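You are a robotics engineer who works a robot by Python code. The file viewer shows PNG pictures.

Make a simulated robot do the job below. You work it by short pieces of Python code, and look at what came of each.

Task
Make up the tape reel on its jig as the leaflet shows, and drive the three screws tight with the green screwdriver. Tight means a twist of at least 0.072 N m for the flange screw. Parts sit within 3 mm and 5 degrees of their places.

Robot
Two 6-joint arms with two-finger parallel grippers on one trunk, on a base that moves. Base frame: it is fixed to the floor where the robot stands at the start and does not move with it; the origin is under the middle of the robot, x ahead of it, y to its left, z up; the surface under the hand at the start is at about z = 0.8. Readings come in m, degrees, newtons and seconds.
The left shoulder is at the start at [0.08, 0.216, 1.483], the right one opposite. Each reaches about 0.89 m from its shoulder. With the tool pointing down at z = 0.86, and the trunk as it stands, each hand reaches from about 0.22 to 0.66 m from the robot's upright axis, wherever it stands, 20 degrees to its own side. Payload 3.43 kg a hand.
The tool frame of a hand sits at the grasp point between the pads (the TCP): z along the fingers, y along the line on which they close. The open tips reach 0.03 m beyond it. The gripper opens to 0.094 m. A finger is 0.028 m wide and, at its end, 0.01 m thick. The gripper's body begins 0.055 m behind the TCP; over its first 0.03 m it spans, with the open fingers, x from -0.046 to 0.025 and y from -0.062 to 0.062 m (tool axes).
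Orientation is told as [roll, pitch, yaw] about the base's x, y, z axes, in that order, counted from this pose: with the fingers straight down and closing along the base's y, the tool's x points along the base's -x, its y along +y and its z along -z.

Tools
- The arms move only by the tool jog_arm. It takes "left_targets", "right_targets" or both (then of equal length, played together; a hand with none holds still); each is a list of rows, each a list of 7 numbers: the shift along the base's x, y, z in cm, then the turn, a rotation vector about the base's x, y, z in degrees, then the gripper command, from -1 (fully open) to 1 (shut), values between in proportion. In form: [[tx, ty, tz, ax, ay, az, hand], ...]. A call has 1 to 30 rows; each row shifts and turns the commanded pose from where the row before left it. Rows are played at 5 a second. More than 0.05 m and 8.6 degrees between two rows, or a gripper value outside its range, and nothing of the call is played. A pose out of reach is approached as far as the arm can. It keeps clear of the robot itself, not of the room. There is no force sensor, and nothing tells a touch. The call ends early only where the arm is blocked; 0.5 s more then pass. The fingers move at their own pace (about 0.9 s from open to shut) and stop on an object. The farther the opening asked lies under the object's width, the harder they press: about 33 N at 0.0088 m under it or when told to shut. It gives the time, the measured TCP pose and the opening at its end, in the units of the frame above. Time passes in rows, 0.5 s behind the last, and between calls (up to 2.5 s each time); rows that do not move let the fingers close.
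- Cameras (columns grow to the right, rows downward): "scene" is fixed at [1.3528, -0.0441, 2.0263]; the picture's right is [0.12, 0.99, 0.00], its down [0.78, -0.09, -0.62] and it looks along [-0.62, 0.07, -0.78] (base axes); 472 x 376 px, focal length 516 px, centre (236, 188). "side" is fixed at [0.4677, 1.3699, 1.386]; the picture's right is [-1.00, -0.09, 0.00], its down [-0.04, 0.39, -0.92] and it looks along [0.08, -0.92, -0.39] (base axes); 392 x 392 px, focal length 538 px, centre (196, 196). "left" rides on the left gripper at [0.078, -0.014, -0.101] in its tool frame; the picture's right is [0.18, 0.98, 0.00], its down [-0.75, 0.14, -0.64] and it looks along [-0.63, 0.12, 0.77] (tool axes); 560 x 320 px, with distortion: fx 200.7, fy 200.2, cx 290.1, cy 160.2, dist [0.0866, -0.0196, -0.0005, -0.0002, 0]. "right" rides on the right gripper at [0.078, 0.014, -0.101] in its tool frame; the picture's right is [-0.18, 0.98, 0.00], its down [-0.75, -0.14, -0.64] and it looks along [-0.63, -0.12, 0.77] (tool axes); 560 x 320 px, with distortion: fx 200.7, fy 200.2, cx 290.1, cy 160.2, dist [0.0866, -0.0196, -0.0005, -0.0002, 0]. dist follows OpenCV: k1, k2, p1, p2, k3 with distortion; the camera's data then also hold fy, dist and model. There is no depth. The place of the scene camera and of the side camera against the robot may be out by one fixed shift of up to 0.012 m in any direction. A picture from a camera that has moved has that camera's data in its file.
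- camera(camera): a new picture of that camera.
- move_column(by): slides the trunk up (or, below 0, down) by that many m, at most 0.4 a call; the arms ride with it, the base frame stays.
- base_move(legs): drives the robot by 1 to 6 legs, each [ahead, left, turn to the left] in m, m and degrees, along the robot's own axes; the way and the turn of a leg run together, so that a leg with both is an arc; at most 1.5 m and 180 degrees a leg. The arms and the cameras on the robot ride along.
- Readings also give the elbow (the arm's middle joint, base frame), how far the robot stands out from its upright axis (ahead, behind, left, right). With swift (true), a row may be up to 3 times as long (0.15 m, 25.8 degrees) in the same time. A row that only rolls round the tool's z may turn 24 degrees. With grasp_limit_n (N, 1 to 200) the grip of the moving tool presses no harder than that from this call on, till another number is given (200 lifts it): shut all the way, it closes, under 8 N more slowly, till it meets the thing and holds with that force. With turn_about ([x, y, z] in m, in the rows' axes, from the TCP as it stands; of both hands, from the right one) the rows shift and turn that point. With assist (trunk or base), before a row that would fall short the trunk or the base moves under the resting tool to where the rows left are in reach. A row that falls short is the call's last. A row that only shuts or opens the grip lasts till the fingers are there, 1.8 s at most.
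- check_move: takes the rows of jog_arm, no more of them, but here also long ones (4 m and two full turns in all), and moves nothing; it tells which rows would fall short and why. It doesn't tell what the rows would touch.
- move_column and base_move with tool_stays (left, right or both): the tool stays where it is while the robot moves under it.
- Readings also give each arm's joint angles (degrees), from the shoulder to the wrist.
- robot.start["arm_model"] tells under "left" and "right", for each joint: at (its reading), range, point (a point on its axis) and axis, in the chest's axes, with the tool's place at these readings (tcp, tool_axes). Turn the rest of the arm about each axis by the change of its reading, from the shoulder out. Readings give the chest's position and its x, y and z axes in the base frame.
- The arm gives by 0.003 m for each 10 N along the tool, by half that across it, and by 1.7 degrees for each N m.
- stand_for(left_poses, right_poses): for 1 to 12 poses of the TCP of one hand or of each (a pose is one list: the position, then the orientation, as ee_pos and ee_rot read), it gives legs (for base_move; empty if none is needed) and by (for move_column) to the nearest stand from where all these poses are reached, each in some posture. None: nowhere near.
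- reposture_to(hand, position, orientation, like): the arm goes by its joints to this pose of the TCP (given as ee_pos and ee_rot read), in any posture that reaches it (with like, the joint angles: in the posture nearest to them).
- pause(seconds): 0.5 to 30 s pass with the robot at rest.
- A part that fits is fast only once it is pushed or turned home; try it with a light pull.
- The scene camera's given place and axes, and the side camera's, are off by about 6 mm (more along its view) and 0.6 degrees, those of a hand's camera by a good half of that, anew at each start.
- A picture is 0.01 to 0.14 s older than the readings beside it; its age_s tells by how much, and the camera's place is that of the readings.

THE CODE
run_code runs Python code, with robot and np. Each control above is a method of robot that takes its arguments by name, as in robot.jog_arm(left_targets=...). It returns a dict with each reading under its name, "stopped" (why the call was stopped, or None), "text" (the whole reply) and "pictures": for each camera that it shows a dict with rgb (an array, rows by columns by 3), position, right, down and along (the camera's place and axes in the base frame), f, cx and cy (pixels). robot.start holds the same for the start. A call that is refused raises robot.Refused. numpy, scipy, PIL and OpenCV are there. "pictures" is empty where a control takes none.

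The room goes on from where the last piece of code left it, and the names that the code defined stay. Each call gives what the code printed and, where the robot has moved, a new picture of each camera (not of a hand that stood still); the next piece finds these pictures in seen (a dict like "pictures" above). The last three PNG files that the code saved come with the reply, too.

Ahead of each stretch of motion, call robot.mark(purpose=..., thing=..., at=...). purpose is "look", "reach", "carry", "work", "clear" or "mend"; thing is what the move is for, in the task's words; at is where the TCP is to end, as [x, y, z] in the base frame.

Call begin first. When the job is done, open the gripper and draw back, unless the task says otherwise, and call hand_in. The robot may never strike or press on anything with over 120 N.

Request:
begin()

```text
The code runs in /workdir/runs/start0.
time: 0.0
left_ee_pos: [0.5855, 0.2539, 1.0278]
left_ee_rot: [0.0, 0.0, 0.0]
left_opening: 0.0938
left_joint angles: [4.3, 26.1, 0.0, 81.5, 0.0, -107.6, -4.3]
left_elbow: [0.2751, 0.2329, 1.1752]
right_ee_pos: [0.4736, -0.1688, 1.0263]
right_ee_rot: [-0.1, -0.1, -0.1]
right_opening: 0.0941
right_joint angles: [-7.0, 8.9, 0.0, 106.5, 0.0, -115.2, 7.0]
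right_elbow: [0.1712, -0.202, 1.1299]
trunk travel left (down, up): [-0.814, 0.026]
robot x, y, heading: [-0.0003, 0.0019, -0.1]
stands out: [0.631, 0.332, 0.316, 0.304]
chest position: [0.0004, -0.0001, 1.4816]
chest axes: [[1.0, 0.0, -0.0002], [0.0, 1.0, 0.0], [0.0002, 0.0, 1.0]]
at 0 s; pictures: scene, right, left, side
```

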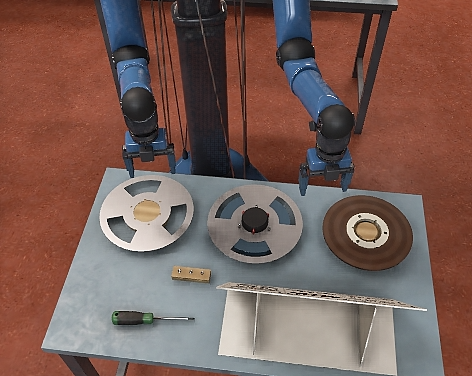

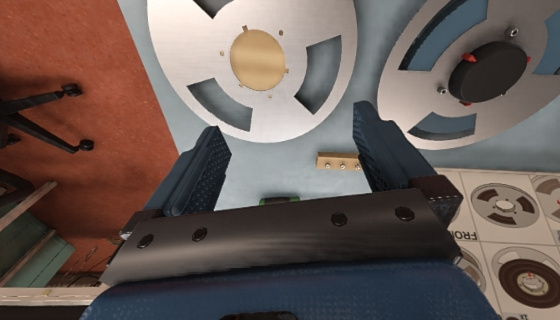

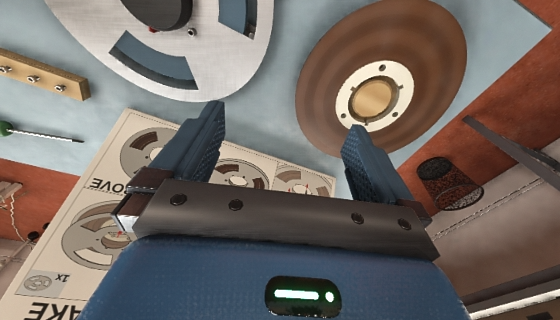

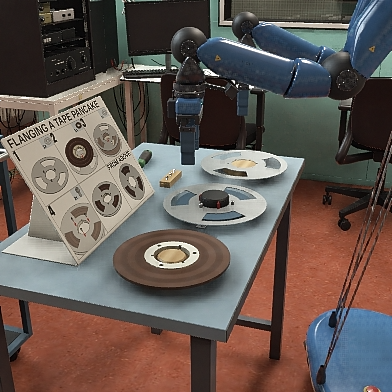

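```python
from PIL import Image
import cv2, os
print(robot.start.keys())
for k,v in robot.start['pictures'].items():
    print(k,{a:(b if a!='rgb' else b.shape) for a,b in v.items()})
def up(p,name,box=None,s=3,rot=0):
    im=Image.fromarray(p['rgb'] if isinstance(p,dict) else p)
    if box: im=im.crop(box)
    im=im.resize((int(im.width*s),int(im.height*s)),Image.BICUBIC)
    if rot: im=im.rotate(rot,expand=True)
    im.save(name)
P0=robot.start['pictures']
up(P0['side'],'a.png',(0,80,170,280),6)
up(P0['left'],'b.png',None,3,180)
up(P0['scene'],'c.png',(30,150,450,376),4)
print(robot.start['arm_model'])
```

```text
dict_keys(['stopped', 'text', 'time', 'left_ee_pos', 'left_ee_rot', 'left_opening', 'left_joint angles', 'left_elbow', 'right_ee_pos', 'right_ee_rot', 'right_opening', 'right_joint angles', 'right_elbow', 'trunk travel left (down, up)', 'robot x, y, heading', 'stands out', 'chest position', 'chest axes', 'pictures', 'arm_model'])
scene {'position': array([ 1.3528, -0.0441,  2.0263]), 'right': array([0.1199, 0.9928, 0.    ]), 'down': array([ 0.7781, -0.094 , -0.621 ]), 'along': array([-0.6166,  0.0744, -0.7838]), 'f': 516.5, 'cx': 236.0, 'cy': 188.0, 'age_s': 0.041, 'rgb': (376, 472, 3)}
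right {'position': array([ 0.3947, -0.1523,  1.128 ]), 'right': array([0.1858, 0.9826, 0.001 ]), 'down': array([ 0.7503, -0.1425,  0.6456]), 'along': array([ 0.6345, -0.1191, -0.7637]), 'f': 200.7, 'cx': 290.1, 'cy': 160.2, 'fy': 200.2, 'dist': array([ 0.0866, -0.0196, -0.0005, -0.0002,  0.    ]), 'model': 'radial', 'age_s': 0.049, 'rgb': (320, 560, 3)}
left {'position': array([0.5067, 0.2404, 1.1296]), 'right': array([-0.1847,  0.9828, -0.001 ]), 'down': array([0.7521, 0.1421, 0.6434]), 'along': array([ 0.6325,  0.118 , -0.7655]), 'f': 200.7, 'cx': 290.1, 'cy': 160.2, 'fy': 200.2, 'dist': array([ 0.0866, -0.0196, -0.0005, -0.0002,  0.    ]), 'model': 'radial', 'age_s': 0.037, 'rgb': (320, 560, 3)}
side {'position': array([0.4677, 1.3699, 1.386 ]), 'right': array([-0.9958, -0.092 ,  0.    ]), 'down': array([-0.0356,  0.385 , -0.9222]), 'along': array([ 0.0848, -0.9183, -0.3867]), 'f': 538.5, 'cx': 196.0, 'cy': 196.0, 'age_s': 0.026, 'rgb': (392, 392, 3)}
{'left': {'at': [4.34, 26.1, 0.0, 81.47, 0.0, -107.57, -4.34], 'range': [[-107.0, 107.0], [-66.0, 124.0], [0.0, 0.0], [2.0, 147.0], [-164.0, 164.0], [-115.0, 115.0], [-172.0, 172.0]], 'point': [[0.0796, 0.2156, 0.1021], [0.0796, 0.2156, 0.0002], [0.1274, 0.2192, -0.0974], [0.2719, 0.2302, -0.3089], [0.3796, 0.2384, -0.3135], [0.5849, 0.254, -0.2482], [0.5849, 0.254, -0.3182]], 'axis': [[-0.0002, 0.0, 1.0], [0.0757, -0.9971, 0.0], [0.0, 0.0, 0.0], [0.0757, -0.9971, 0.0], [-0.9505, -0.0722, -0.3022], [0.0758, -0.9971, 0.0], [-0.0002, -0.0001, 1.0]], 'slides': [False, False, False, False, False, False, False], 'tcp': [0.5849, 0.254, -0.4532], 'tool_axes': [[-1.0, 0.0, -0.0002], [0.0, 1.0, 0.0001], [0.0002, 0.0001, -1.0]]}, 'right': {'at': [-6.98, 8.91, 0.0, 106.47, 0.0, -115.16, 6.97], 'range': [[-107.0, 107.0], [-66.0, 124.0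], [0.0, 0.0], [2.0, 147.0], [-164.0, 164.0], [-115.0, 115.0], [-172.0, 172.0]], 'point': [[0.0796, -0.2157, 0.1021], [0.0796, -0.2157, 0.0002], [0.0964, -0.2136, -0.1072], [0.1717, -0.2044, -0.3521], [0.2786, -0.1913, -0.3419], [0.4723, -0.1676, -0.2493], [0.4725, -0.1675, -0.3193]], 'axis': [[0.0002, 0.0, -1.0], [0.1216, -0.9926, 0.0], [0.0, 0.0, 0.0], [0.1216, -0.9926, 0.0], [0.8967, 0.1098, 0.4288], [0.1215, -0.9926, 0.0001], [0.0039, 0.0004, -1.0]], 'slides': [False, False, False, False, False, False, False], 'tcp': [0.4731, -0.1675, -0.4543], 'tool_axes': [[-1.0, -0.0001, -0.0039], [-0.0001, 1.0, 0.0004], [0.0039, 0.0004, -1.0]]}}
at 0 s; pictures: a.png, b.png, c.png
```

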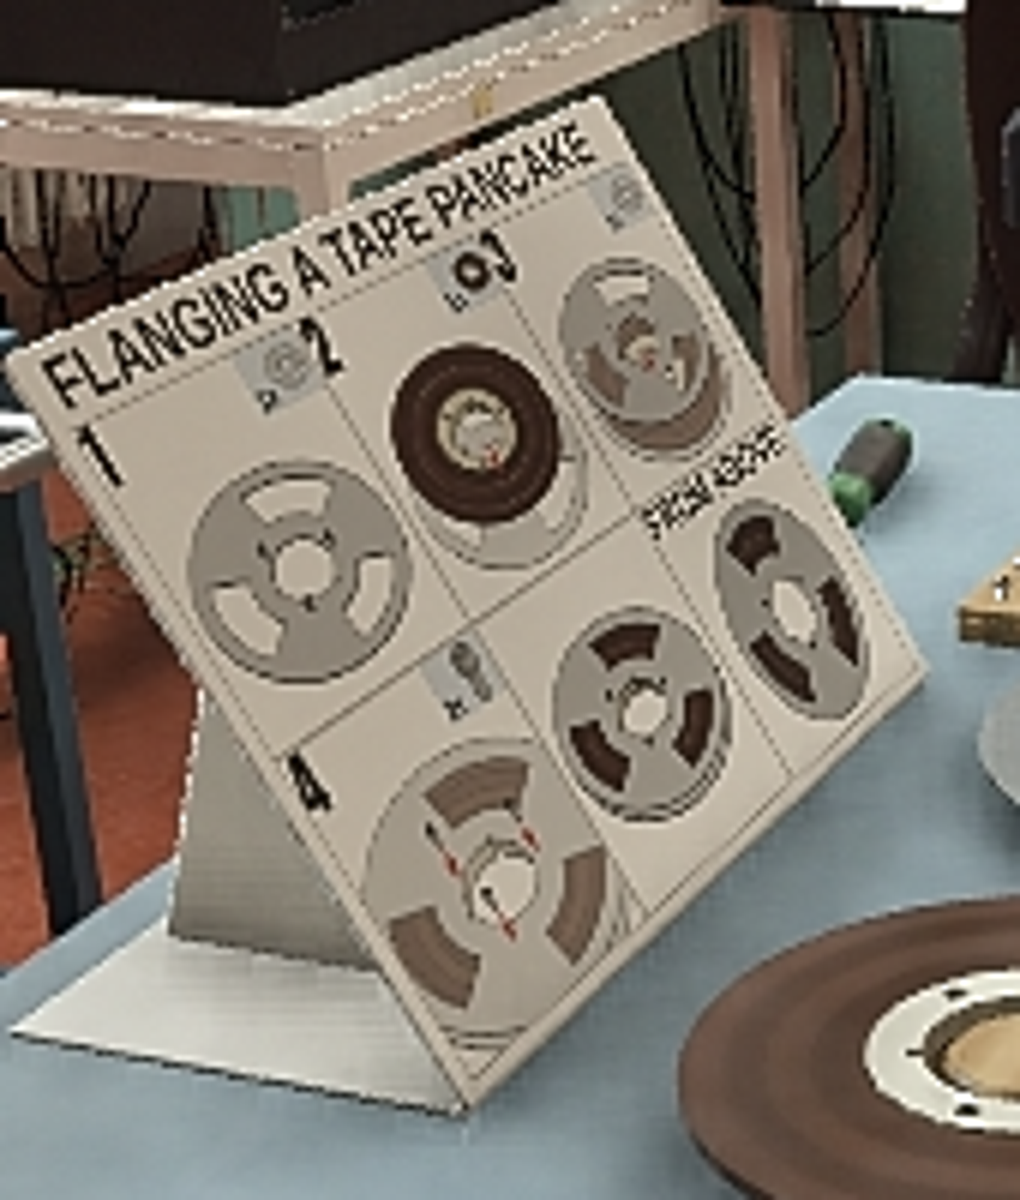

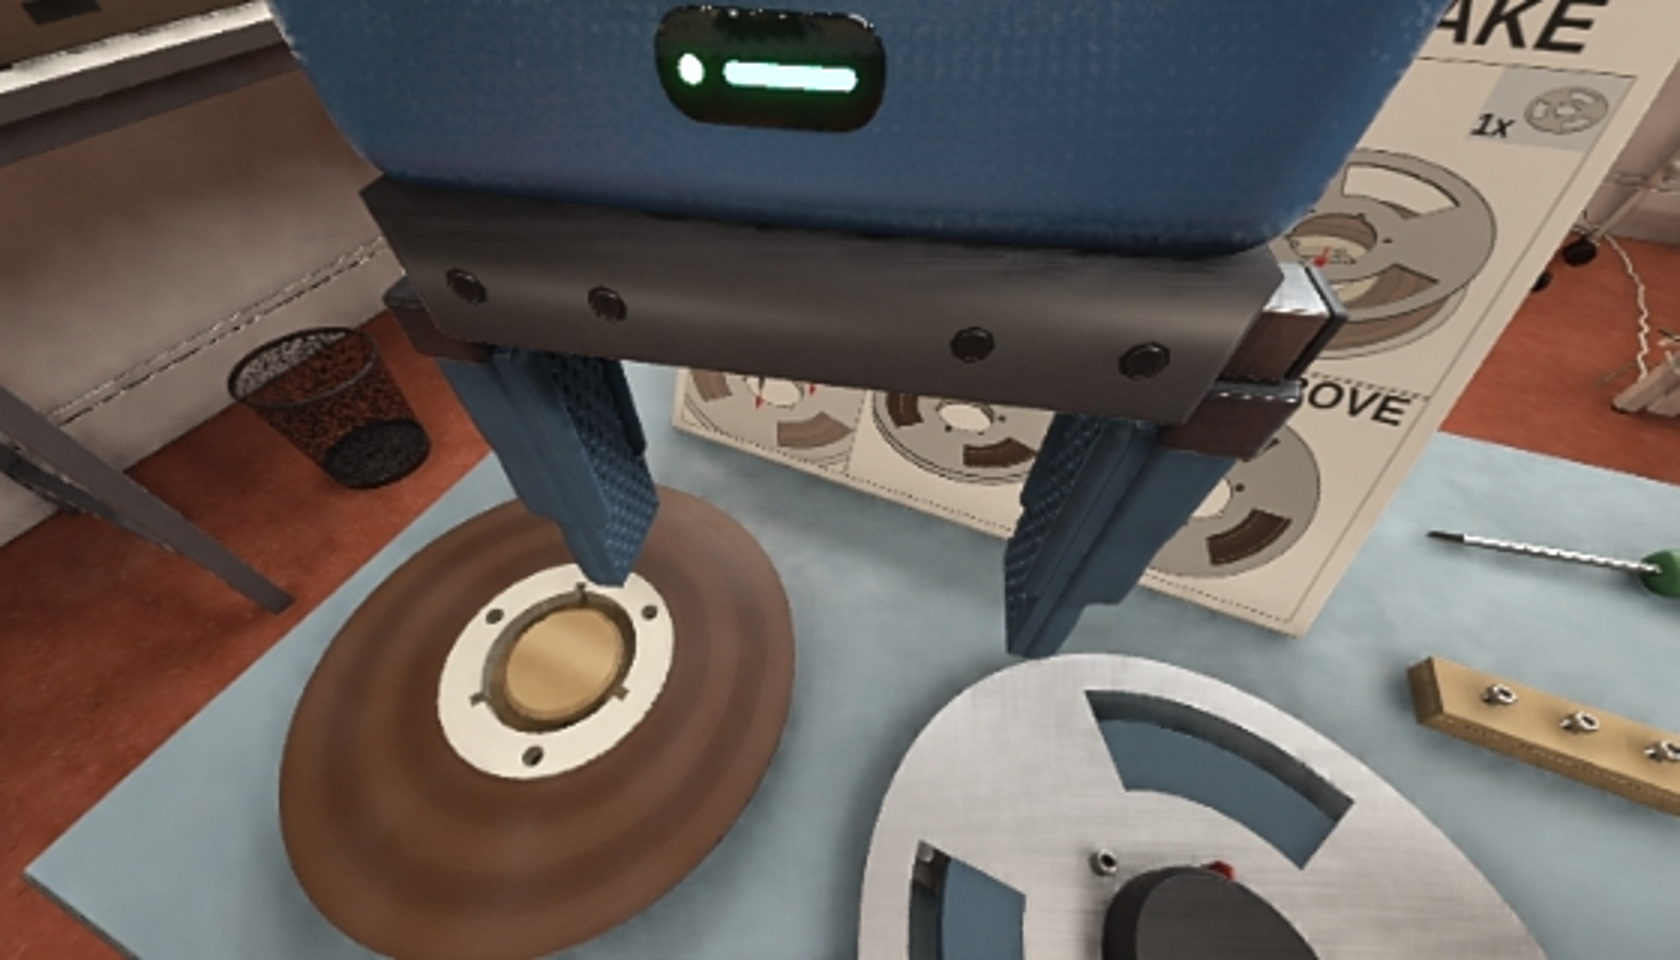

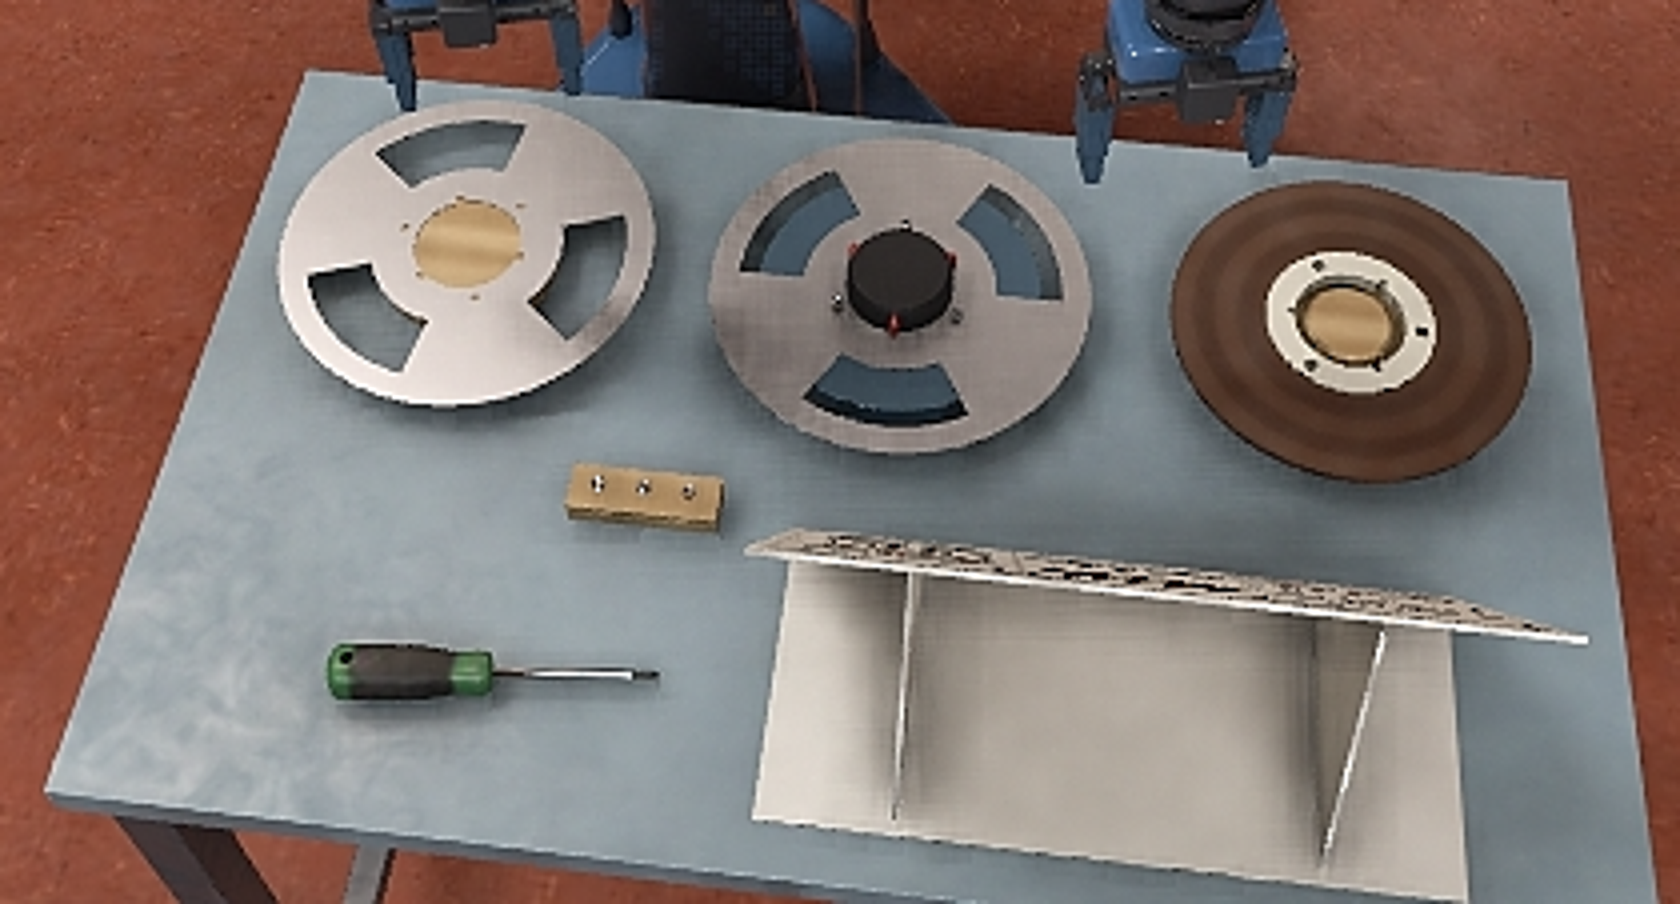

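```python
def shot(cam,n=4):
    ps=[robot.camera(camera=cam)['pictures'][cam] for _ in range(n)]
    p=dict(ps[-1]); p['rgb']=np.mean([q['rgb'].astype(float) for q in ps],0).round().astype(np.uint8)
    return p
import time
t=time.time()
S0={c:shot(c,4) for c in ['scene','side','left','right']}
print(time.time()-t)
up(S0['right'],'a.png',None,3,180)
up(S0['side'],'b.png',(100,130,310,300),7)
up(S0['right'],'c.png',(400,0,560,160),8,180)
```

```text
10.120282888412476
at 0 s; pictures: a.png, b.png, c.png
```

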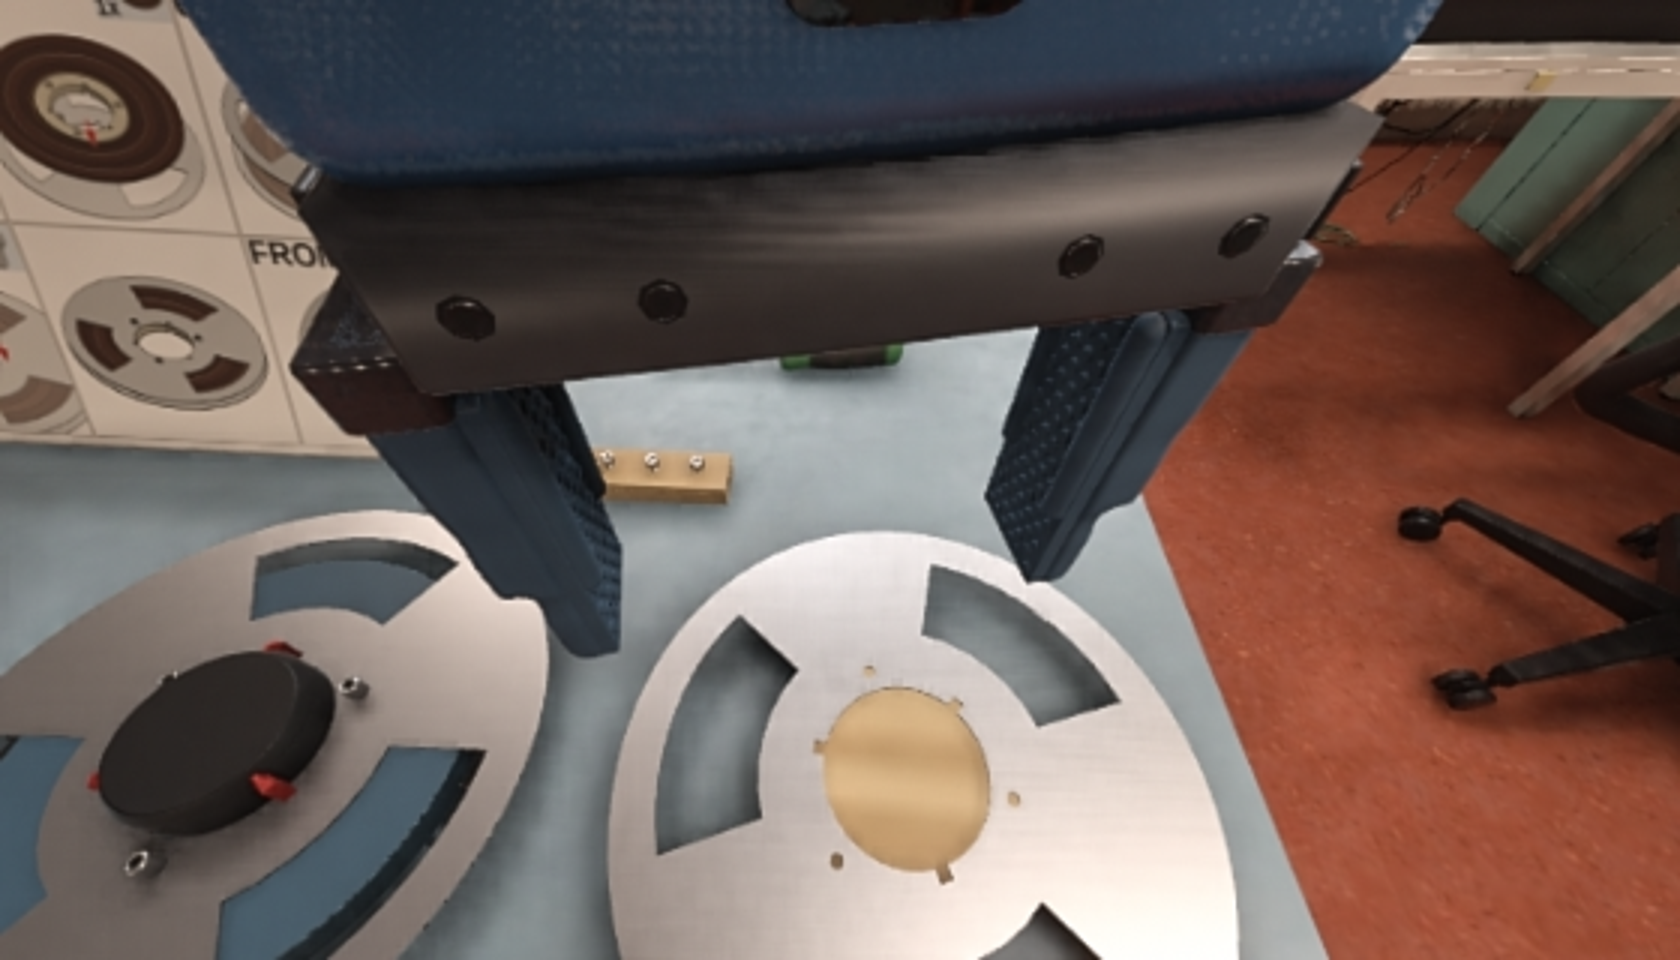

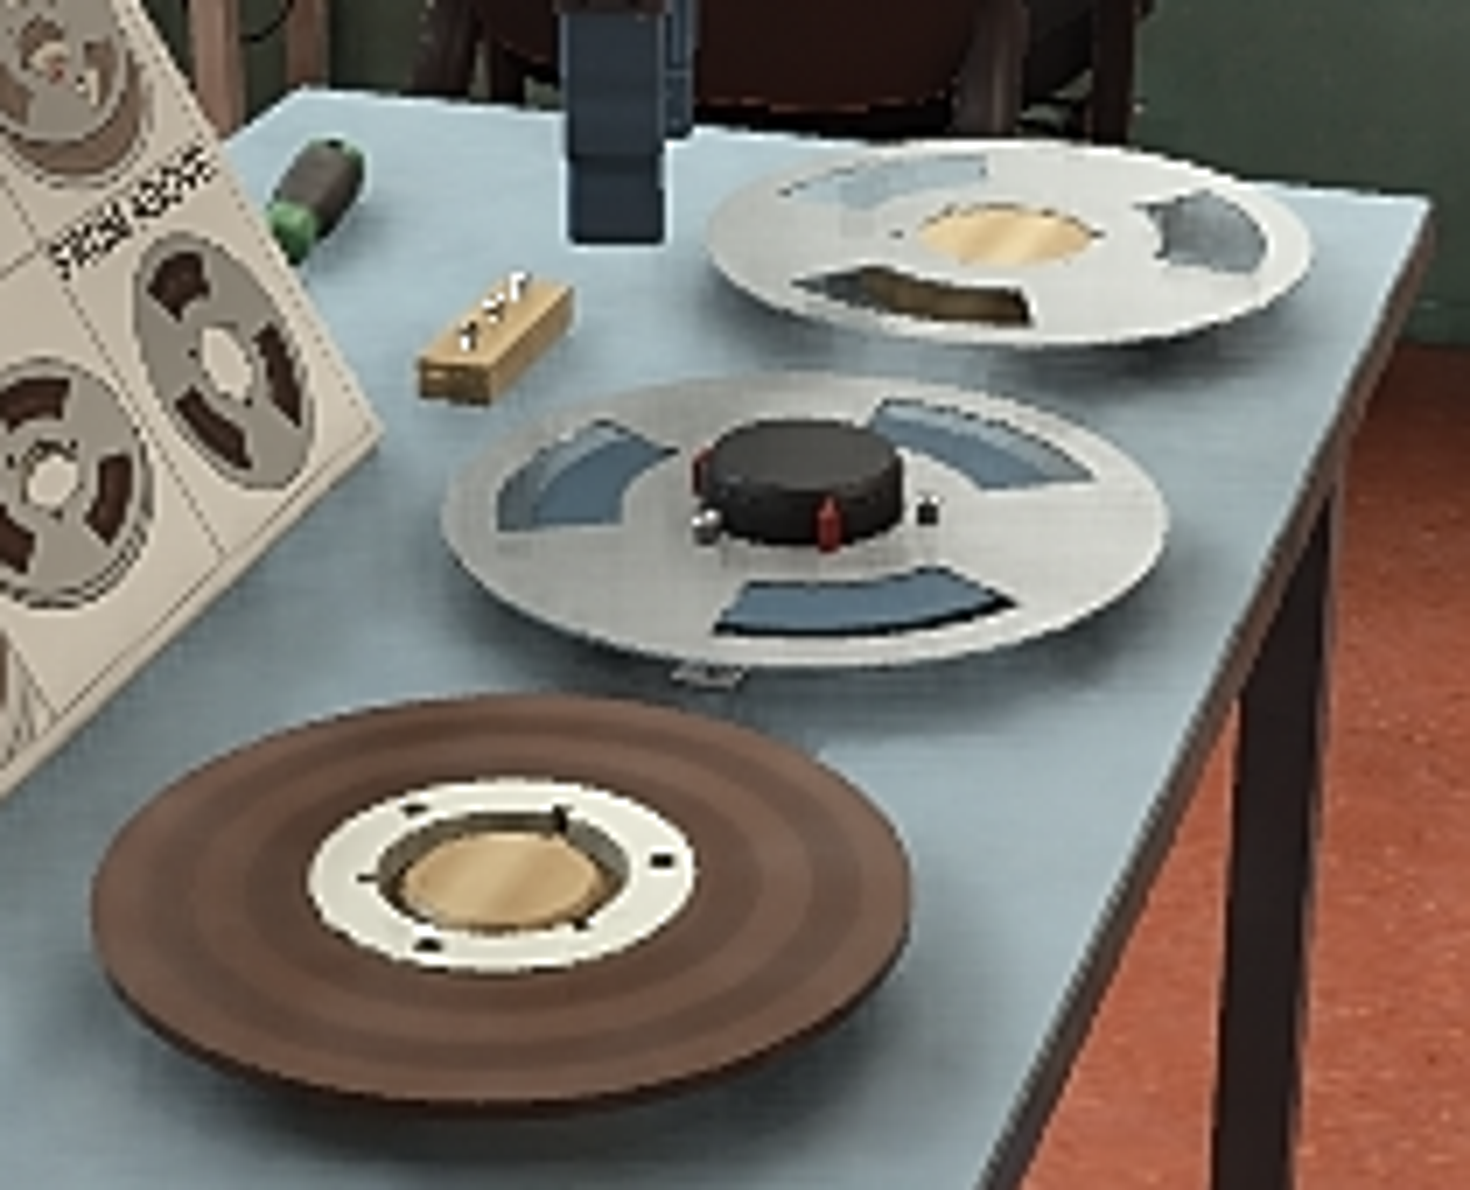

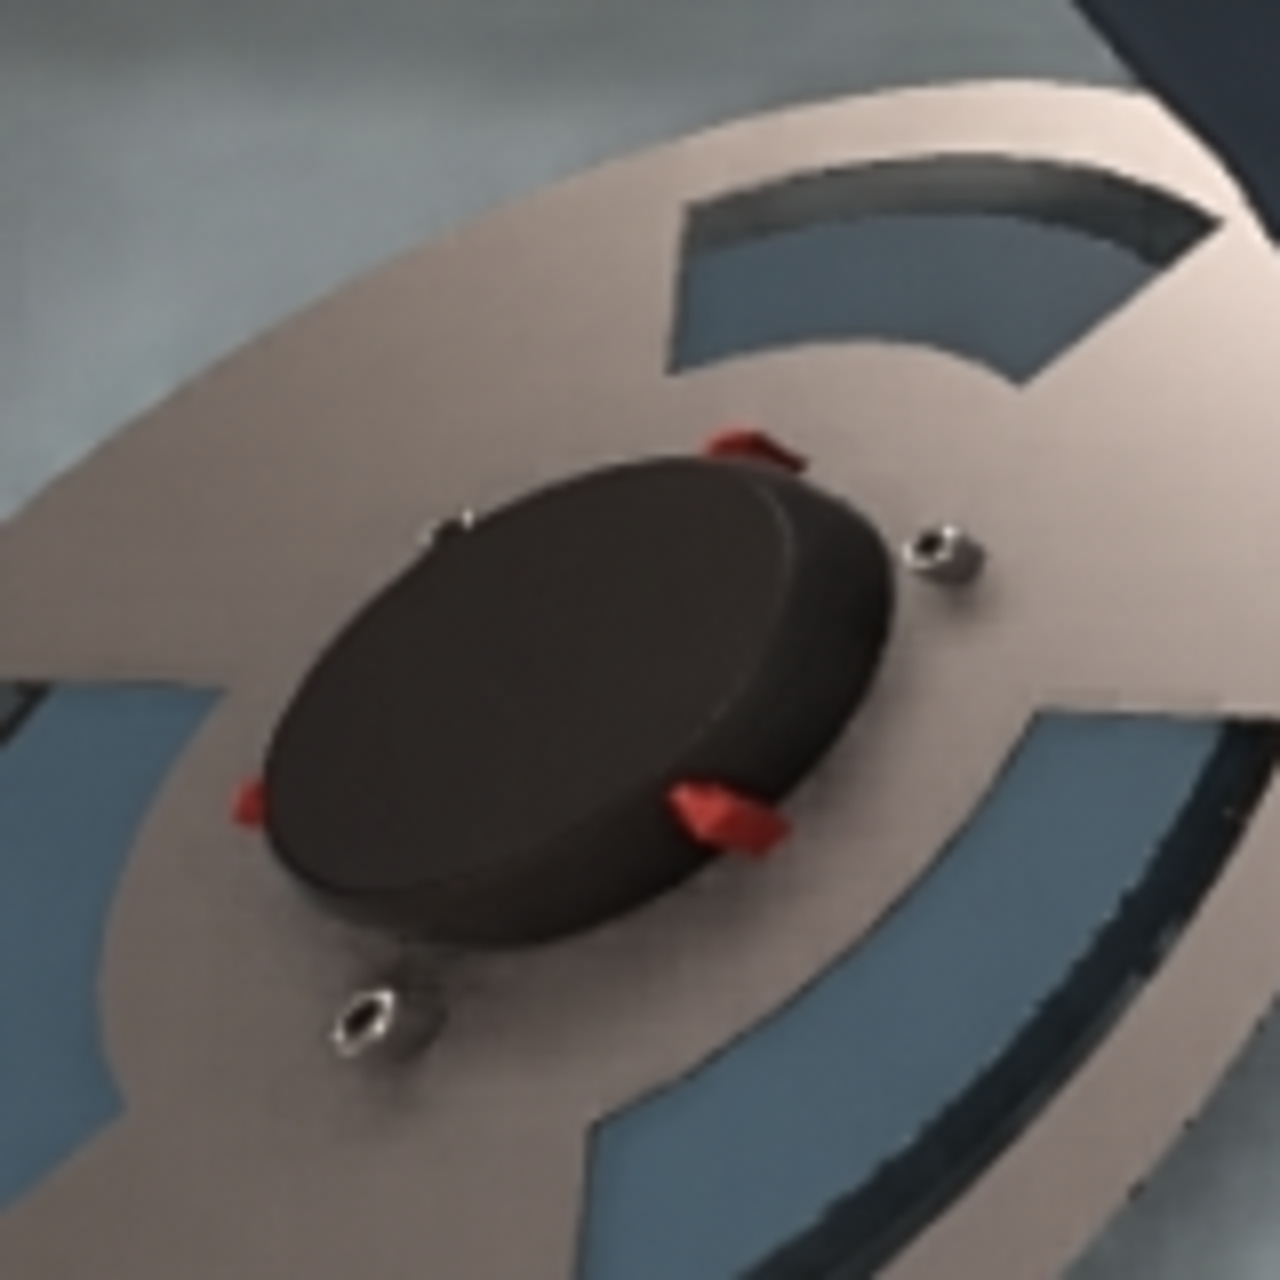

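```python
from scipy.spatial.transform import Rotation as Rot
from scipy.optimize import least_squares
np.set_printoptions(precision=4,suppress=True,linewidth=160)
def camR(p):
    M=np.array([p['right'],p['down'],p['along']],float)
    U,_,Vt=np.linalg.svd(M); return U@Vt
def proj(p,X):
    X=np.asarray(X,float); sh=X.shape[:-1]; X=X.reshape(-1,3)
    c=(X-p['position'])@camR(p).T
    x=c[:,0]/c[:,2]; y=c[:,1]/c[:,2]
    if 'dist' in p:
        k1,k2,p1,p2,k3=p['dist']; r2=x*x+y*y
        r2c=np.minimum(r2,4.0)
        g=1+k1*r2c+k2*r2c*r2c
        x,y=x*g+2*p1*x*y+p2*(r2+2*x*x), y*g+p1*(r2+2*y*y)+2*p2*x*y
    return np.stack([p['f']*x+p['cx'],p.get('fy',p['f'])*y+p['cy']],-1).reshape(sh+(2,))
def ray(p,uv):
    uv=np.asarray(uv,float); sh=uv.shape[:-1]; uv=uv.reshape(-1,2)
    xd=(uv[:,0]-p['cx'])/p['f']; yd=(uv[:,1]-p['cy'])/p.get('fy',p['f'])
    x,y=xd.copy(),yd.copy()
    if 'dist' in p:
        k1,k2,p1,p2,k3=p['dist']
        for _ in range(30):
            r2=x*x+y*y; g=1+k1*r2+k2*r2*r2
            x,y=(xd-2*p1*x*y-p2*(r2+2*x*x))/g,(yd-p1*(r2+2*y*y)-2*p2*x*y)/g
    d=np.stack([x,y,np.ones_like(x)],-1)@camR(p)
    return (d/np.linalg.norm(d,axis=1,keepdims=True)).reshape(sh+(3,))
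def onz(p,uv,z):
    d=ray(p,uv); t=(z-p['position'][2])/d[...,2]
    return p['position']+d*t[...,None]
def tri(obs):
    A=np.zeros((3,3));b=np.zeros(3)
    for p,uv in obs:
        d=ray(p,uv); M=np.eye(3)-np.outer(d,d); w=1
        A+=M;b+=M@p['position']
    X=np.linalg.solve(A,b)
    return X,[np.round(proj(p,X)-uv,2) for p,uv in obs]
# leaflet
src=np.float32([[2.5,138.5],[99.5,95.5],[154.5,191.5],[78,265.5]])
dst=np.float32([[0,0],[1400,0],[1400,1000],[0,1000]])
H=cv2.getPerspectiveTransform(src-0.5,dst)
Image.fromarray(cv2.warpPerspective(S0['side']['rgb'],H,(1400,1000),flags=cv2.INTER_CUBIC)).save('a.png')
up(S0['left'],'b.png',(250,0,500,180),6,0)
up(S0['left'],'c.png',(0,0,280,160),6,0)
```

```text
at 0 s; pictures: a.png, b.png, c.png
```

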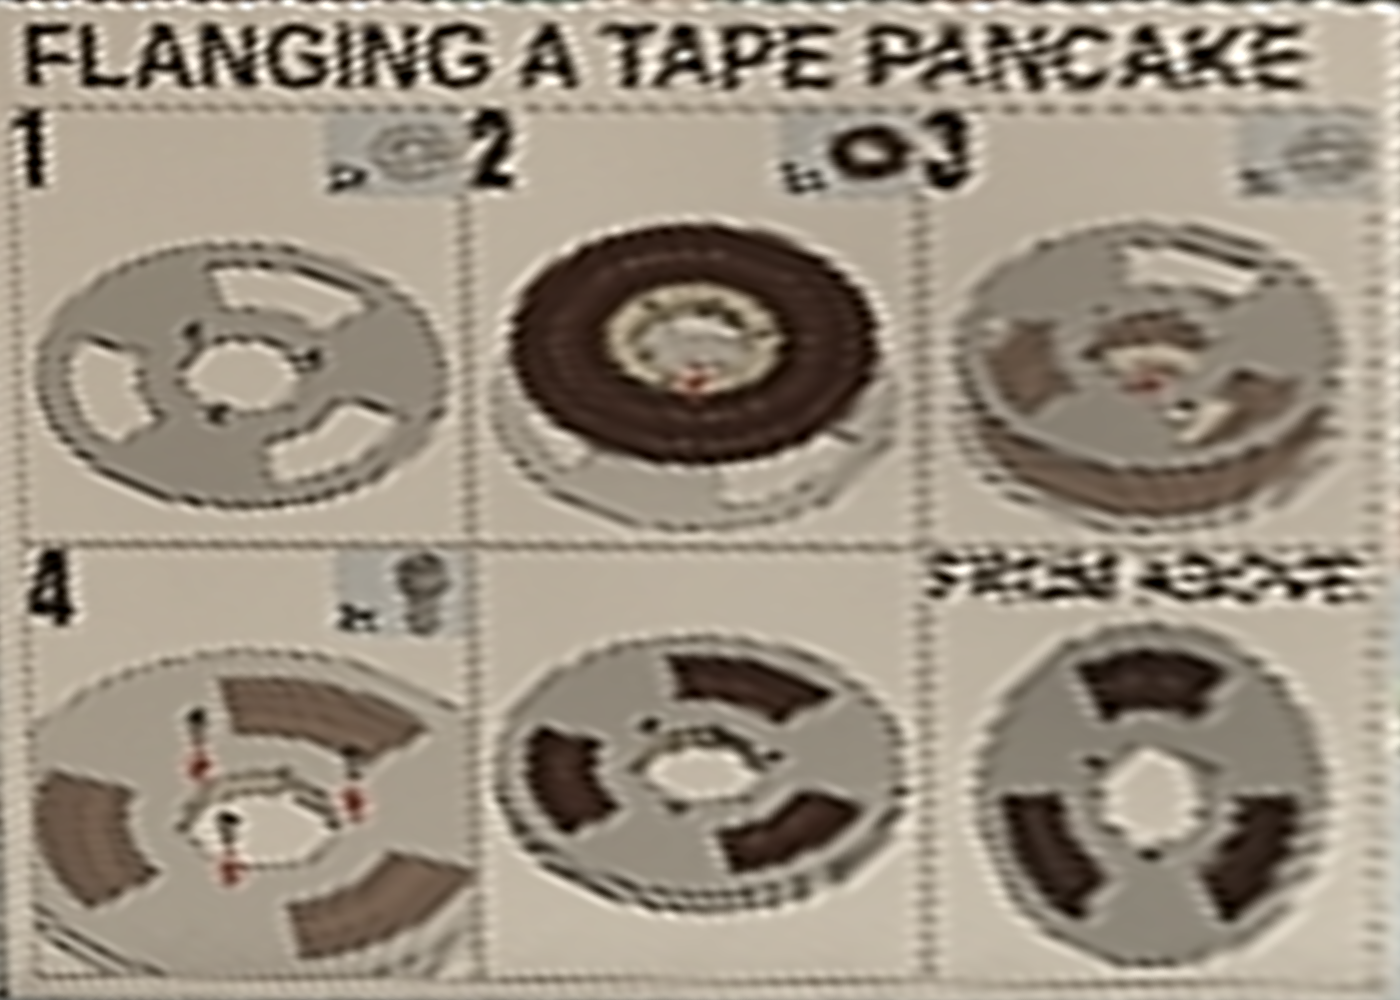

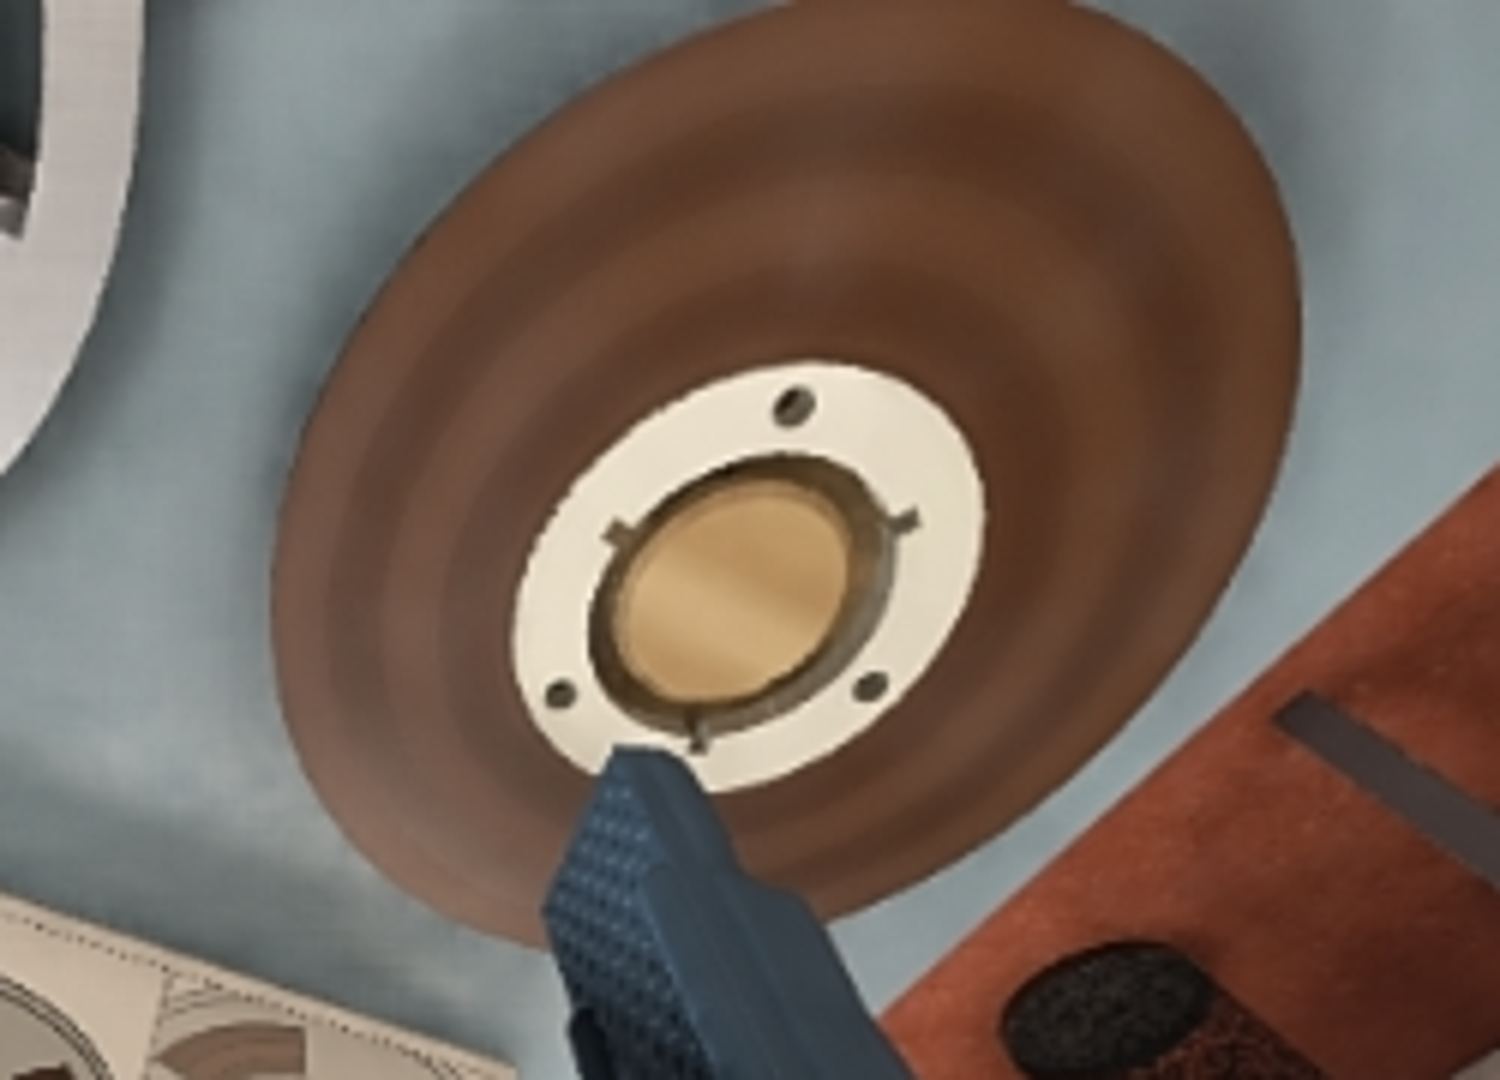

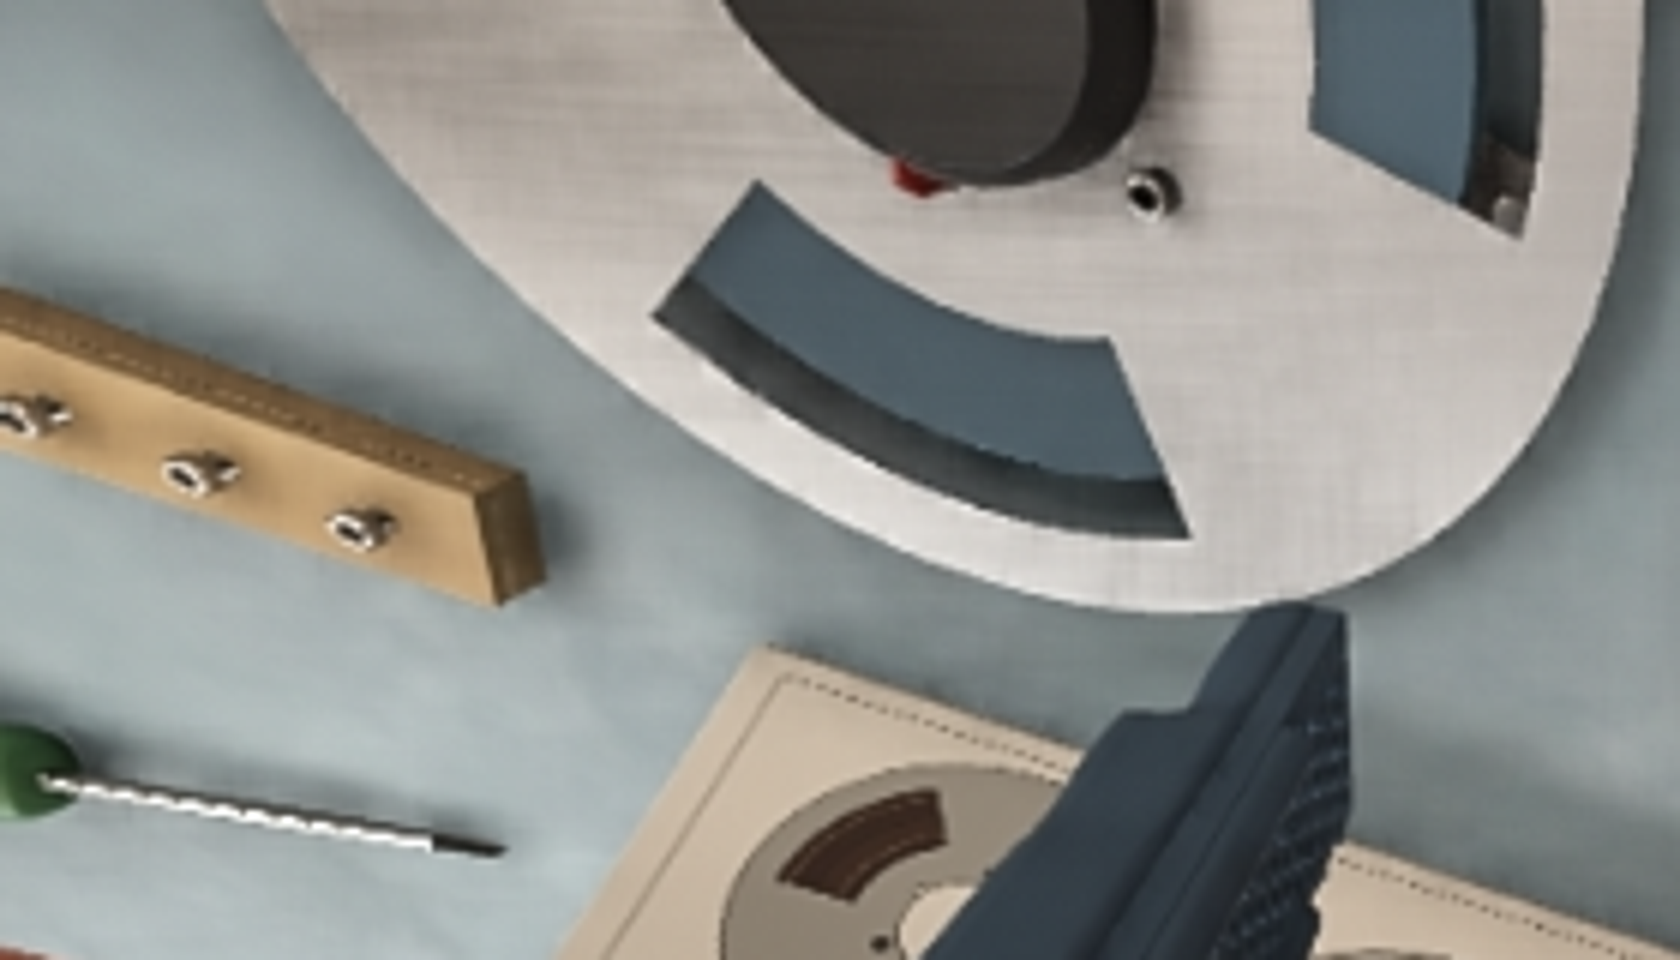

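```python
sc=lambda x,y:np.array([30+x/4,150+y/4])
sd=lambda x,y:np.array([100+x/7,130+y/7])
rr=lambda x,y:np.array([560-x/3,320-y/3])
lb=lambda x,y:np.array([250+x/6,y/6]); lc=lambda x,y:np.array([x/6,y/6])
Sc,Sd,L,R_=S0['scene'],S0['side'],S0['left'],S0['right']
T={
'Bo1':[(Sc,sc(803,397)),(Sd,sd(598,419)),(R_,rr(459,563)),(L,lc(651,316))],
'Bo2':[(Sc,sc(969,415)),(Sd,sd(497,529)),(R_,rr(257,558)),(L,lc(1191,540))],
'Bi1':[(Sc,sc(838,358)),(Sd,sd(678,451)),(R_,rr(383,624)),(L,lc(757,179))],
'Bi2':[(Sc,sc(942,368)),(Sd,sd(620,521)),(R_,rr(251,620)),(L,lc(1111,337))],
'T1':[(Sc,sc(625,215)),(Sd,sd(1032,324)),(R_,rr(657,855))],
'T2':[(Sc,sc(570,339)),(Sd,sd(795,284)),(R_,rr(742,616))],
'Tc':[(Sc,sc(466,243)),(Sd,sd(1007,235)),(R_,rr(906,775))],
'Ph1':[(Sc,sc(1318,265)),(Sd,sd(661,860)),(L,lb(794,406))],
'Ph2':[(Sc,sc(1312,365)),(Sd,sd(414,808)),(L,lb(560,694))],
'Ph3':[(Sc,sc(1421,331)),(Sd,sd(428,944)),(L,lb(870,686))],
's1':[(Sc,sc(598,484)),(R_,rr(697,461)),(L,lc(12,418))],
's2':[(Sc,sc(644,488)),(R_,rr(652,460)),(L,lc(183,476))],
's3':[(Sc,sc(689,492)),(R_,rr(607,458)),(L,lc(347,530))],
'tip':[(Sc,sc(658,676)),(L,lc(508,850))],
'tab1':[(Sc,sc(307,71)),(Sd,sd(1430,202))],
'tab2':[(Sc,sc(48,792)),(Sd,sd(303,88))],
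'tab3':[(Sc,sc(1567,181)),(L,rr(25,873))],
'leaf1':[(Sc,sc(745,550)),(L,lc(768,645)),(Sd,sd(383,435))],
'leafTR':[(Sc,sc(760,553)),(Sd,np.array([99.5,95.5]))],
'leafTL':[(Sc,sc(1587,640)),(Sd,np.array([2.5,138.5]))],
}
for k,o in T.items():
    X,r=tri(o); print(k,X,r)
```

```text
Bo1 [0.621  0.0204 0.8294] [array([-3.52,  0.95]), array([0.09, 1.84]), array([ 7.56, -0.12]), array([-2.29,  0.32])]
Bo2 [0.6474 0.1284 0.829 ] [array([-3.93,  0.73]), array([-0.42,  1.92]), array([8.62, 0.19]), array([0.25, 0.68])]
Bi1 [0.5894 0.0497 0.8282] [array([-2.92, -0.03]), array([-0.75,  2.22]), array([ 7.02, -0.32]), array([-2.48,  0.03])]
Bi2 [0.6053 0.1165 0.828 ] [array([-3.95, -0.07]), array([-1.07,  2.15]), array([ 8.85, -0.73]), array([0.39, 1.37])]
T1 [ 0.4538 -0.0901  0.835 ] [array([-3.61, -0.24]), array([-0.04,  1.14]), array([ 7.89, -0.36])]
T2 [ 0.554  -0.1349  0.8335] [array([-4.06, -0.3 ]), array([0.05, 0.94]), array([6.38, 0.06])]
Tc [ 0.464  -0.201   0.8361] [array([-2.72, -0.84]), array([0.35, 0.67]), array([5.59, 1.52])]
Ph1 [0.5644 0.3872 0.8423] [array([-4.3 ,  0.79]), array([-1.26,  0.62]), array([9.31, 1.28])]
Ph2 [0.642  0.3617 0.8417] [array([-4.55,  0.16]), array([-0.95,  0.9 ]), array([6.63, 2.63])]
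Ph3 [0.6259 0.4419 0.8405] [array([-4.82,  0.96]), array([-1.24,  1.22]), array([8.54, 2.34])]
s1 [ 0.6711 -0.1192  0.8297] [array([-3.16,  0.91]), array([ 4.59, -1.09]), array([-1.37, -0.33])]
s2 [ 0.6779 -0.0899  0.8297] [array([-3.33,  1.01]), array([ 4.79, -0.92]), array([-0.57, -0.29])]
s3 [ 0.6848 -0.0611  0.8299] [array([-3.37,  1.11]), array([ 4.9, -1. ]), array([-0.12,  0.05])]
tip [ 0.7973 -0.0836  0.8105] [array([-0.78, -0.53]), array([1.83, 0.55])]
tab1 [ 0.2721 -0.3158  0.8186] [array([-0.24, -0.93]), array([-0.7,  0.6])]
tab2 [ 0.828  -0.4517  0.8166] [array([-0.51, -1.37]), array([-0.84,  0.5 ])]
tab3 [0.4887 0.613  0.7908] [array([-2.88,  3.79]), array([16.74, -3.08])]
leaf1 [ 0.7147 -0.0119  0.8037] [array([ 2.78, -0.42]), array([-10.04,  -0.85]), array([-0.97,  2.51])]
leafTR [ 0.8564 -0.0187  1.078 ] [array([-0.84, -1.83]), array([-1.35,  0.73])]
leafTL [0.9507 0.3811 1.0766] [array([-2.12, -2.45]), array([-3.04,  0.77])]
at 0 s; pictures: none, as the robot has not moved
```

```python
def corr(p,d):
    # d: shift (camera axes, m) and rotvec (camera axes, rad)
    q=dict(p); M=camR(p)
    q['position']=p['position']+M.T@d[:3]
    M2=Rot.from_rotvec(d[3:6]).as_matrix().T@M
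    q['right'],q['down'],q['along']=M2
    return q
names=['scene','side','left','right']
keys=[k for k in T if not k.startswith('leafT')]
X0=np.array([tri(T[k])[0] for k in keys])
idn={id(S0[n]):i for i,n in enumerate(names)}
def f(x):
    cs=[corr(S0[n],x[6*i:6*i+6]) for i,n in enumerate(names)]
    X=x[24:].reshape(-1,3); r=[]
    for k,Xk in zip(keys,X):
        for p,uv in T[k]: r+=list((proj(cs[idn[id(p)]],Xk)-uv)/0.4)
    for i in range(4):
        sp,sr=(0.008,np.radians(.6)) if i<2 else (0.0025,np.radians(.35))
        r+=list(x[6*i:6*i+3]/sp)+list(x[6*i+3:6*i+6]/sr)
    return np.array(r)
s=least_squares(f,np.r_[np.zeros(24),X0.ravel()],loss='soft_l1',x_scale=0.01)
for i,n in enumerate(names): print(n,s.x[6*i:6*i+3]*1000,np.degrees(s.x[6*i+3:6*i+6]))
cs=[corr(S0[n],s.x[6*i:6*i+6]) for i,n in enumerate(names)]
for k,Xk in zip(keys,s.x[24:].reshape(-1,3)):
    print(k,Xk,[np.round(proj(cs[idn[id(p)]],Xk)-uv,1) for p,uv in T[k]])
```

```text
scene [3.7072 2.5627 5.6572] [-0.3159 -0.7873  0.371 ]
side [-7.2406  2.7926 -5.5573] [-0.3749  0.1804  0.3238]
left [-0.9602  1.1879 -4.2913] [-0.0157  0.0867  0.0794]
right [ 0.081  -1.3411  1.57  ] [-0.0056  0.0148 -0.3052]
Bo1 [0.6236 0.0126 0.819 ] [array([-0.1,  0.5]), array([ 0.4, -0.3]), array([ 0.1, -0.1]), array([0., 0.])]
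Bo2 [0.6505 0.1223 0.8187] [array([0.1, 0.2]), array([0.1, 0.1]), array([0.1, 0.7]), array([-0. , -0.5])]
Bi1 [0.5908 0.0434 0.8185] [array([ 1., -1.]), array([-0.1,  0. ]), array([-0.2, -0.2]), array([-0.1,  0.2])]
Bi2 [0.6069 0.1099 0.8181] [array([-0.2, -1.1]), array([-0.2,  0. ]), array([-0.1, -0.4]), array([0. , 0.3])]
T1 [ 0.4543 -0.0978  0.8204] [array([-0.1, -0.2]), array([0.1, 0.2]), array([0. , 0.1])]
T2 [ 0.5569 -0.1442  0.8204] [array([-1. ,  0.3]), array([-0.3, -0.6]), array([ 0.3, -0.4])]
Tc [ 0.4646 -0.2114  0.8193] [array([0.3, 0. ]), array([0.3, 0.1]), array([-0.1,  0.1])]
Ph1 [0.5667 0.3822 0.8287] [array([0.1, 0.1]), array([-0. , -0.1]), array([-0. , -0.1])]
Ph2 [0.6459 0.356  0.8286] [array([-0.2, -0. ]), array([-0. ,  0.1]), array([0.1, 0.1])]
Ph3 [0.6293 0.437  0.8286] [array([0. , 0.2]), array([ 0.1, -0.1]), array([ 0., -0.])]
s1 [ 0.674  -0.1278  0.8251] [array([-0.1, -0.2]), array([-0. , -0.1]), array([0. , 0.1])]
s2 [ 0.6808 -0.0985  0.8252] [array([-0.3, -0.2]), array([0. , 0.2]), array([ 0.1, -0.1])]
s3 [ 0.6876 -0.0694  0.8253] [array([-0.2, -0.1]), array([0. , 0.1]), array([ 0.1, -0. ])]
tip [ 0.8037 -0.0972  0.8039] [array([0.5, 0.2]), array([-0.2, -0.1])]
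tab1 [ 0.266  -0.3373  0.7966] [array([0., 0.]), array([ 0., -0.])]
tab2 [ 0.8294 -0.4725  0.7976] [array([0.1, 0.1]), array([ 0.2, -0.1])]
tab3 [0.4936 0.5959 0.7942] [array([-0.1,  0.2]), array([0.1, 0. ])]
leaf1 [ 0.7204 -0.0089  0.793 ] [array([10.5, -0.1]), array([-0.7, -0.1]), array([-2. ,  2.1])]
at 0 s; pictures: none, as the robot has not moved
```

```python
CD={n:s.x[6*i:6*i+6].copy() for i,n in enumerate(names)}
C0={n:corr(S0[n],CD[n]) for n in names}
def samp(p,uv,interp=cv2.INTER_CUBIC):
    uv=np.asarray(uv,np.float32)
    return cv2.remap(p['rgb'],uv[...,0]-0.5,uv[...,1]-0.5,interp)
def ortho(p,c,z,half,n=800):
    # picture: up = +x, left = +y
    g=(np.arange(n)+.5)/n*2*half-half
    X=np.stack([c[0]-g[:,None]+0*g[None,:],c[1]-g[None,:]+0*g[:,None],np.full((n,n),z)],-1)
    return samp(p,proj(p,X))
def grid(ims,cols,name):
    while len(ims)%cols: ims=ims+[np.zeros_like(ims[0])]
    Image.fromarray(np.vstack([np.hstack(ims[i:i+cols]) for i in range(0,len(ims),cols)])).save(name)
pc=np.mean([s.x[24:].reshape(-1,3)[keys.index(k)] for k in ['Ph1','Ph2','Ph3']],0); print(pc)
grid([ortho(C0[n],pc,pc[2],0.15,600) for n in ['scene','side','left']],3,'a.png')
grid([ortho(C0[n],[0.528,0.094],0.819,0.15,600) for n in names],2,'b.png')
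grid([ortho(C0[n],[0.4646,-0.2114],0.820,0.15,600) for n in ['scene','side','right']],3,'c.png')
```

```text
[0.614  0.3917 0.8286]
at 0 s; pictures: a.png, b.png, c.png
```

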